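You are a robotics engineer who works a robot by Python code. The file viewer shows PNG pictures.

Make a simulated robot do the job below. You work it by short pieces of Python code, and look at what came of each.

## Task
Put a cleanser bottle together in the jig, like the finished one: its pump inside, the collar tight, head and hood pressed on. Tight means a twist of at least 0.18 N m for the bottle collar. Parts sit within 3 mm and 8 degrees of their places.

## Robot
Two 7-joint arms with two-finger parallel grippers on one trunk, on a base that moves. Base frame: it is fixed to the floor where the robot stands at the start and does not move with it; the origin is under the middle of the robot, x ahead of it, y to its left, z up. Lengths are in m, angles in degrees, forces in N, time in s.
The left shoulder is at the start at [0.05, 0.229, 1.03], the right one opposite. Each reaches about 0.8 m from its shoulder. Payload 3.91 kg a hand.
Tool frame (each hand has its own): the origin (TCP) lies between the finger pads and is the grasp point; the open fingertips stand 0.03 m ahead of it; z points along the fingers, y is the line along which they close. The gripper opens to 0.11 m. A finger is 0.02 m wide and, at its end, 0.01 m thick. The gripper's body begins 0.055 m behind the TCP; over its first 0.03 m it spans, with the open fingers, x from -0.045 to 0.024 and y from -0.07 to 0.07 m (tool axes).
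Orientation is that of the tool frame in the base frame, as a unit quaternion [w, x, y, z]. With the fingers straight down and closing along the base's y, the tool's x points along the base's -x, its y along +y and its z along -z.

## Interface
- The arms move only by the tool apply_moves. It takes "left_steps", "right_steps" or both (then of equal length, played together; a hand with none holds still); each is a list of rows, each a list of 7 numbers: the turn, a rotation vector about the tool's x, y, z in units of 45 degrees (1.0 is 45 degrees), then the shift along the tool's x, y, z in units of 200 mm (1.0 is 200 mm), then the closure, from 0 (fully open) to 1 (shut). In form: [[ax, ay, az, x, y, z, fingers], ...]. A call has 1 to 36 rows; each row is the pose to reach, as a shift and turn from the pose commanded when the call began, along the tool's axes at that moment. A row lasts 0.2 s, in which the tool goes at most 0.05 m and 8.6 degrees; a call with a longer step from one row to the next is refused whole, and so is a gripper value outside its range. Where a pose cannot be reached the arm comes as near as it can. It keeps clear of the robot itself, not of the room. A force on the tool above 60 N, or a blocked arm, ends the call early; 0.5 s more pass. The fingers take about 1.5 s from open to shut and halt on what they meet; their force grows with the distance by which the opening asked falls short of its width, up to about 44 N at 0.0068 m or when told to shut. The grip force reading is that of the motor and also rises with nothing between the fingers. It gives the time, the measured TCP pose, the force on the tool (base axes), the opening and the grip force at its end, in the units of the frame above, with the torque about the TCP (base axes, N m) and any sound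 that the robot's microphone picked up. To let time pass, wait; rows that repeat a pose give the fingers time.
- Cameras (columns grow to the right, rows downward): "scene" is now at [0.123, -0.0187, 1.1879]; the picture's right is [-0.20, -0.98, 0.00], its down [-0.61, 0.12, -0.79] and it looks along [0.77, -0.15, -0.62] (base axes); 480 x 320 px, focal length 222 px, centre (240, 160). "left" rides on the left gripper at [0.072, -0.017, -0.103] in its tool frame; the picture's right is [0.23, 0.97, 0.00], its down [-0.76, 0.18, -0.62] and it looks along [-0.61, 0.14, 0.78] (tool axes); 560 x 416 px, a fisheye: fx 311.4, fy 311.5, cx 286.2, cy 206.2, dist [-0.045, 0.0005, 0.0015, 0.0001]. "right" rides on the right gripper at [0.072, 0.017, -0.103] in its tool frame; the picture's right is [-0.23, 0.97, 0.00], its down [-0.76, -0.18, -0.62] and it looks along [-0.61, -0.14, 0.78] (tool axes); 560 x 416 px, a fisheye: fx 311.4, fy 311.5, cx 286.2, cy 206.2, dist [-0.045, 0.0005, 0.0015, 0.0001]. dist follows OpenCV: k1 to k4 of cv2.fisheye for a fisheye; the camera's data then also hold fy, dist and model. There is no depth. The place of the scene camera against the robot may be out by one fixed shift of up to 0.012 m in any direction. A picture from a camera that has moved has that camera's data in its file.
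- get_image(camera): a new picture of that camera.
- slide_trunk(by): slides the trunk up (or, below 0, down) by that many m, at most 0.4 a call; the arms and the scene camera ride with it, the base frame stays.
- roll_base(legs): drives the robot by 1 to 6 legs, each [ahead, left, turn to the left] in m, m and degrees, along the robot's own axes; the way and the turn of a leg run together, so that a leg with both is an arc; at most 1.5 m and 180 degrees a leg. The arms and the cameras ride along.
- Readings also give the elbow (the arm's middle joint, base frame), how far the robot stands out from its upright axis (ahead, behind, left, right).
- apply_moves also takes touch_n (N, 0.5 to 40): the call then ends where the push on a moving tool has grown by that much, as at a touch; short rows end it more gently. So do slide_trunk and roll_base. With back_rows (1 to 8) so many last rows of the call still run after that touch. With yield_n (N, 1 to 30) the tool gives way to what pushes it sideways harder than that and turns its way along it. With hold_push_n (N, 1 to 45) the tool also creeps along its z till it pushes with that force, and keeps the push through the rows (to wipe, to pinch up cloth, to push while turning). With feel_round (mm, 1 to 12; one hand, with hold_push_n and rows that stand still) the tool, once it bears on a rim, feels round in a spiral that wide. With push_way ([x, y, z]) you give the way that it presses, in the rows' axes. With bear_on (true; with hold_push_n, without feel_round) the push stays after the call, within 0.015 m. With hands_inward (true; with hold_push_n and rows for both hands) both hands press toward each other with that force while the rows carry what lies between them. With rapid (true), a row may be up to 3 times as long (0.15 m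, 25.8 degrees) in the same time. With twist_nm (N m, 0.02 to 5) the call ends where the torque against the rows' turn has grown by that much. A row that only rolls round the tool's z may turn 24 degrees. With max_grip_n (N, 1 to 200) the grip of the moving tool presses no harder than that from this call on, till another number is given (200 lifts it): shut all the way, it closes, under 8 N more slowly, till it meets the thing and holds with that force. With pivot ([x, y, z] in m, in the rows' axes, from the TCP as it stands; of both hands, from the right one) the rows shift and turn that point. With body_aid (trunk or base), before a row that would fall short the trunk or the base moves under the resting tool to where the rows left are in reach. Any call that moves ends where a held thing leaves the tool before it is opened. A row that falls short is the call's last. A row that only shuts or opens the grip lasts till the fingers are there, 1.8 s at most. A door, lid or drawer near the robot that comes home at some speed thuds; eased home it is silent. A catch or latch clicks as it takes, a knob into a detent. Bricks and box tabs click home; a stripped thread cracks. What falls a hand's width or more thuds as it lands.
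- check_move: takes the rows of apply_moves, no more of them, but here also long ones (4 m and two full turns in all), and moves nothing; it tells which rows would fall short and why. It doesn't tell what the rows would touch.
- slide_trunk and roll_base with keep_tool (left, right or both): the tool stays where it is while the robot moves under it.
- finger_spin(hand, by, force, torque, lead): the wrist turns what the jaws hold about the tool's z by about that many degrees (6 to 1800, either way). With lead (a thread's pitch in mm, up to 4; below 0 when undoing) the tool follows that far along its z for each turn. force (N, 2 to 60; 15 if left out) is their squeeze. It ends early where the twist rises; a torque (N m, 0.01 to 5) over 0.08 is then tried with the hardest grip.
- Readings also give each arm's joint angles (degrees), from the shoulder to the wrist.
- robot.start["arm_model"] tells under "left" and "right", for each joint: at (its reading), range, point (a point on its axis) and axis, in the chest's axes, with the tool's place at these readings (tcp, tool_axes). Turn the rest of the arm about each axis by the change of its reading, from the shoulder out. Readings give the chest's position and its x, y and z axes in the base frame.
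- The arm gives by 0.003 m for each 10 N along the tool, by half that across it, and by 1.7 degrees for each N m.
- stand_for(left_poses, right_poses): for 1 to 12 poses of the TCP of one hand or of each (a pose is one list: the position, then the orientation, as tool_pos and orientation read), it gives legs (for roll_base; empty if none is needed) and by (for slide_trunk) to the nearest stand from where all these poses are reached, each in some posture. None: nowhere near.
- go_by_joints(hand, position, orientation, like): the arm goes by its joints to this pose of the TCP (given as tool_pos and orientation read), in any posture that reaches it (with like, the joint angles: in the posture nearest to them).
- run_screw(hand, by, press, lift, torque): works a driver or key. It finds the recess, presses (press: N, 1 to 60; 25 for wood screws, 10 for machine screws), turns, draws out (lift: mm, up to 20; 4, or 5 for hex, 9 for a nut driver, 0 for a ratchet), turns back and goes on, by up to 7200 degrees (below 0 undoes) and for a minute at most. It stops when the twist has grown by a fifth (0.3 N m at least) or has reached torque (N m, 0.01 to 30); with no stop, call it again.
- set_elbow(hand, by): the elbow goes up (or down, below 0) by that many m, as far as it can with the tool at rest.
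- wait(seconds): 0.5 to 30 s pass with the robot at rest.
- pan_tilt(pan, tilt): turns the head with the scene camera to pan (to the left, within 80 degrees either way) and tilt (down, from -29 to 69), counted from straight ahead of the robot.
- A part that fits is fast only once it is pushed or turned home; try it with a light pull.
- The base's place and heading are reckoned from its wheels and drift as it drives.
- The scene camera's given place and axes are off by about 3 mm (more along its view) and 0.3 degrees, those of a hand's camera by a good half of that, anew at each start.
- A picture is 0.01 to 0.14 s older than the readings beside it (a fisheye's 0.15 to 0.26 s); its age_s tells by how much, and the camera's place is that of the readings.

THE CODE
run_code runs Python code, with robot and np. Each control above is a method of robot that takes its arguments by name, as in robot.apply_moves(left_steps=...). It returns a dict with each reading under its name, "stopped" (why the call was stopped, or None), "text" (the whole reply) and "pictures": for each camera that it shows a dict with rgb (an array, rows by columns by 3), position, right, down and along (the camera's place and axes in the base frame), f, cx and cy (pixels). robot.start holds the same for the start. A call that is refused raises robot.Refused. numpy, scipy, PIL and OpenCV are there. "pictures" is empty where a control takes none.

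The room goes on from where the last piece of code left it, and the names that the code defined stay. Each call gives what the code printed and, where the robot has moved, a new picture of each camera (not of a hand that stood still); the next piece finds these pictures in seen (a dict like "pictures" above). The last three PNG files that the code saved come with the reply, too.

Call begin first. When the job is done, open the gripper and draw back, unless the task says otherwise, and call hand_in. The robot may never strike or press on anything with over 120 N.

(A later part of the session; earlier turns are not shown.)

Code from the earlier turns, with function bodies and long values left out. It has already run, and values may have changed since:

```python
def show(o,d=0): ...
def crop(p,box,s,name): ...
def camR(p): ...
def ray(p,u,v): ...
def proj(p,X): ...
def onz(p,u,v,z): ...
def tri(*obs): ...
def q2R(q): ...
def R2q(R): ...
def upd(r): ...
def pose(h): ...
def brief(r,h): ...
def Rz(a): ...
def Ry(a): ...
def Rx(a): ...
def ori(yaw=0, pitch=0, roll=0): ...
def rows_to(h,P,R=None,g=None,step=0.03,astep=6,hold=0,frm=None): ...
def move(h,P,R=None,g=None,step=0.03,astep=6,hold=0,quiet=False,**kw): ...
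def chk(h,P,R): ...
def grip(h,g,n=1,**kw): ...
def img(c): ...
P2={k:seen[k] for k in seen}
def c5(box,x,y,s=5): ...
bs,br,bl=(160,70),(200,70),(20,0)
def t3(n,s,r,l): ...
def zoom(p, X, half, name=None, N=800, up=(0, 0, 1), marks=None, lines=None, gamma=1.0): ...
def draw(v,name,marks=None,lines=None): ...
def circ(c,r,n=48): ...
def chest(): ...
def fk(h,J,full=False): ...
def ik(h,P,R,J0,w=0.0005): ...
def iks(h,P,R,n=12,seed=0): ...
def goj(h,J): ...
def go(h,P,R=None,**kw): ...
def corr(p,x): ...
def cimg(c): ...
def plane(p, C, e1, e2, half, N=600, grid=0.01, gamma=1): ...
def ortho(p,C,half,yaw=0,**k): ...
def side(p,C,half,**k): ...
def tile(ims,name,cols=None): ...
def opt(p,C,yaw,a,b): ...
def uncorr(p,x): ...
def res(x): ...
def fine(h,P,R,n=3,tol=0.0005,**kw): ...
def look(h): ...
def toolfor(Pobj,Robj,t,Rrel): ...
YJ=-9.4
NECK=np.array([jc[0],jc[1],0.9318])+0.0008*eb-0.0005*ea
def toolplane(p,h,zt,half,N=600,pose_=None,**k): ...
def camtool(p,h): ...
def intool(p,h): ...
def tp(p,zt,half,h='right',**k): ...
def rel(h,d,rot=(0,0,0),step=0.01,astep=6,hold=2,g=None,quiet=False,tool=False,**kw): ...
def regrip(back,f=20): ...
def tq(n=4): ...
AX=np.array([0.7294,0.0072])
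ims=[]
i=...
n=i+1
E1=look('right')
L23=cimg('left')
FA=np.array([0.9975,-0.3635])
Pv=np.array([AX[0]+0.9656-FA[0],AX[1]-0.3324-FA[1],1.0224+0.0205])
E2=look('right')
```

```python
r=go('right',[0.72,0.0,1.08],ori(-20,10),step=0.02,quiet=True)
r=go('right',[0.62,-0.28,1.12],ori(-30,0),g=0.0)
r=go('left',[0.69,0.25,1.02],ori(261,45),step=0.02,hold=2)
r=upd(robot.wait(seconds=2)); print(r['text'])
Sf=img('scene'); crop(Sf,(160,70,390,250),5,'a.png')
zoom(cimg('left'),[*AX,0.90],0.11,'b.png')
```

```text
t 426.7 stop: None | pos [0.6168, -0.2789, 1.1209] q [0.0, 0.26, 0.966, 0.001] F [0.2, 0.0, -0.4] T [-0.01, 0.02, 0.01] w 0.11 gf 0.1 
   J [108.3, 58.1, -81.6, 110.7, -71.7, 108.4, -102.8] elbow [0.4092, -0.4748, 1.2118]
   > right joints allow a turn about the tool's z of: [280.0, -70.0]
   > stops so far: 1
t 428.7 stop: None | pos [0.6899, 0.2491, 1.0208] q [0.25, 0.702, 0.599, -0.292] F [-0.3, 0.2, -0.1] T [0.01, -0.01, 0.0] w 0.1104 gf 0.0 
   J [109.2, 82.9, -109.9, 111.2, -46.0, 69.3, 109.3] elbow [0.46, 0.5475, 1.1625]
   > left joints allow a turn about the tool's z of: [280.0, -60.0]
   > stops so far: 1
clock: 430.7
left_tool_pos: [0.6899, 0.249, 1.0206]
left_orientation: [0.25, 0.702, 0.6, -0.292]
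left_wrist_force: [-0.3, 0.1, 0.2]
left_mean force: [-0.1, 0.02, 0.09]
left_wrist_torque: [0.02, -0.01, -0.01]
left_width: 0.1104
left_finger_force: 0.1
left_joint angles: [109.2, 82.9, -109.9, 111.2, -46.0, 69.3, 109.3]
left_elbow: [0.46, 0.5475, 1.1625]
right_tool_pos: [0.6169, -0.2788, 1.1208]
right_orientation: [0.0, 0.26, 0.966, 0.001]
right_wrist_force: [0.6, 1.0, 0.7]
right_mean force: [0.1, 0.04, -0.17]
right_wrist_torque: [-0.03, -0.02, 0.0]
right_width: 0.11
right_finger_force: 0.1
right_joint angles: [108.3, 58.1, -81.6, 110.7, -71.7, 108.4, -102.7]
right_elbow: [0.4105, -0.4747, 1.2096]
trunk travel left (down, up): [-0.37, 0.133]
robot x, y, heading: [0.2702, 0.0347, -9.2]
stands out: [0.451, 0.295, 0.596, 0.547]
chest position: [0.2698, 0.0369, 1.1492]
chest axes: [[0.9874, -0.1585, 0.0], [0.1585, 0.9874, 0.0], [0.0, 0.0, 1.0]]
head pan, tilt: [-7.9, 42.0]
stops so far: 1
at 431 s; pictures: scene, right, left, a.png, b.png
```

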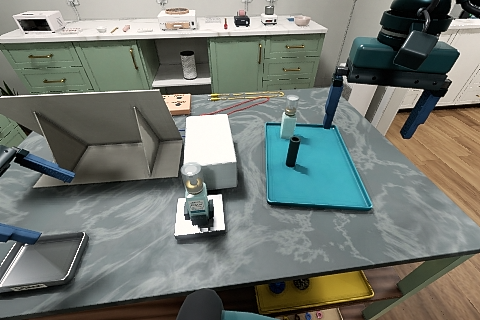

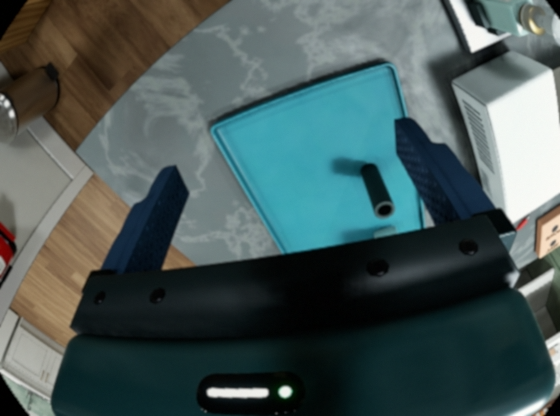

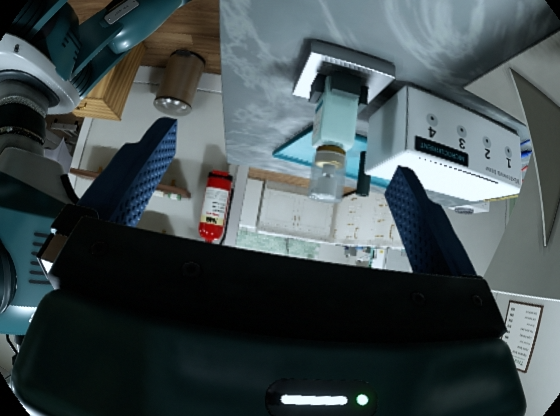

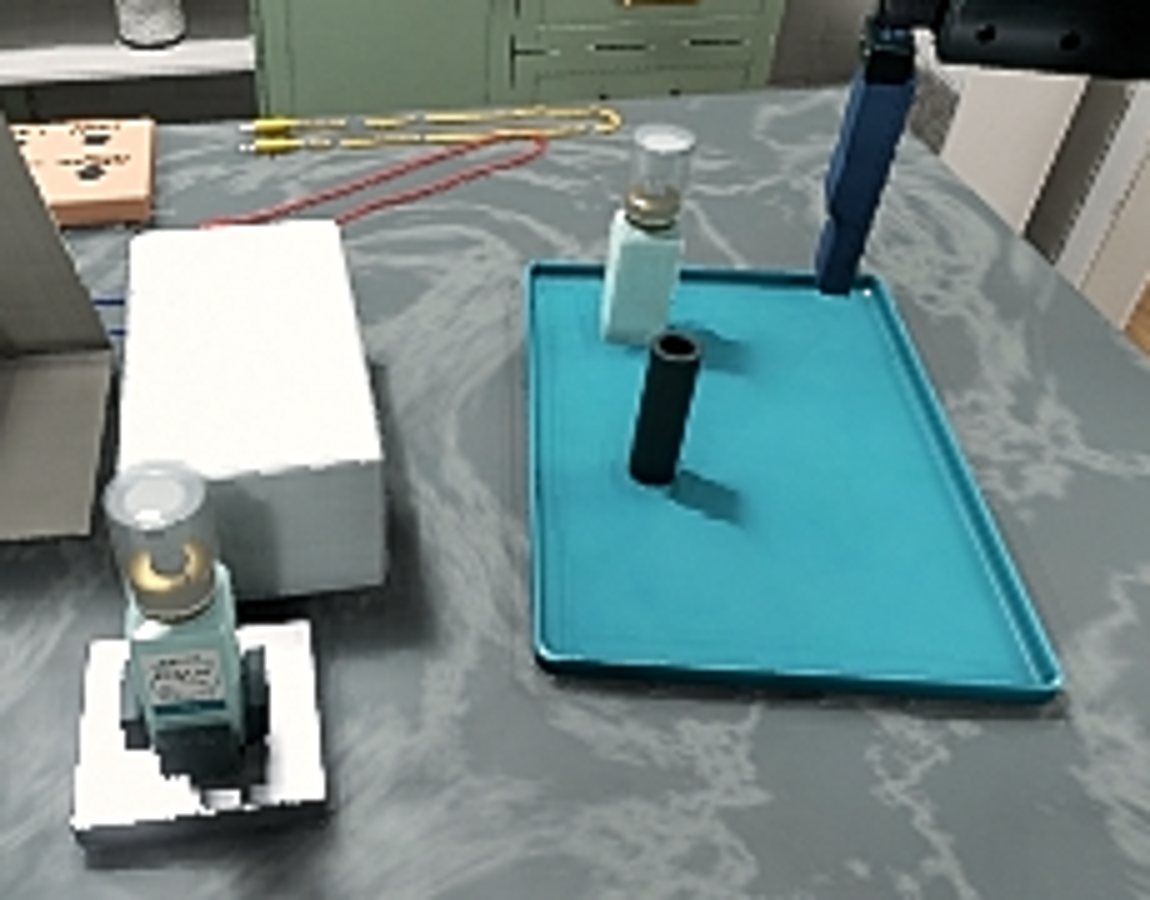

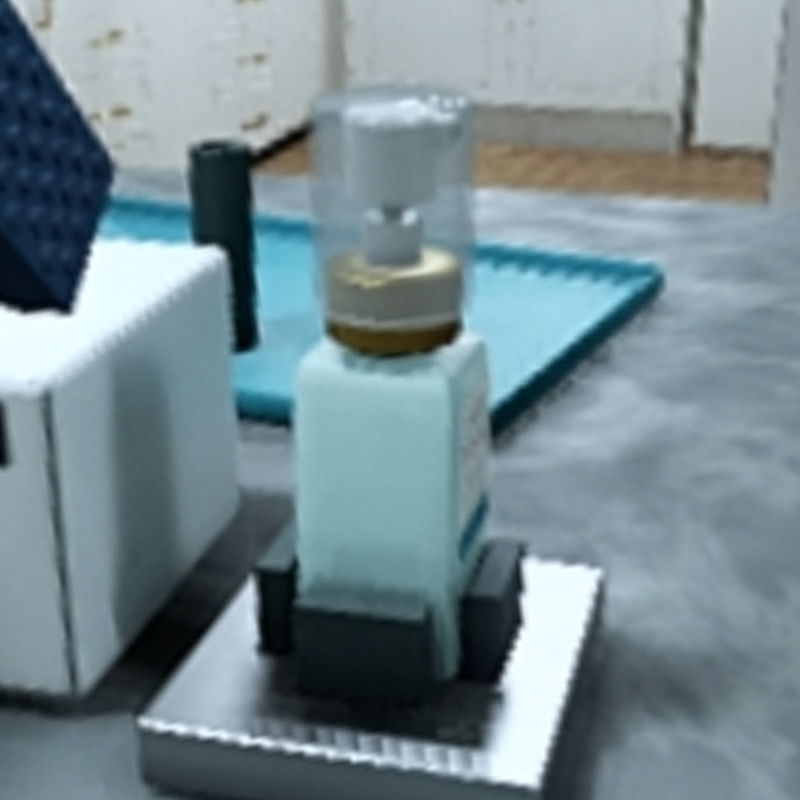

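Request:
hand_in()

```text
Handed in.
```

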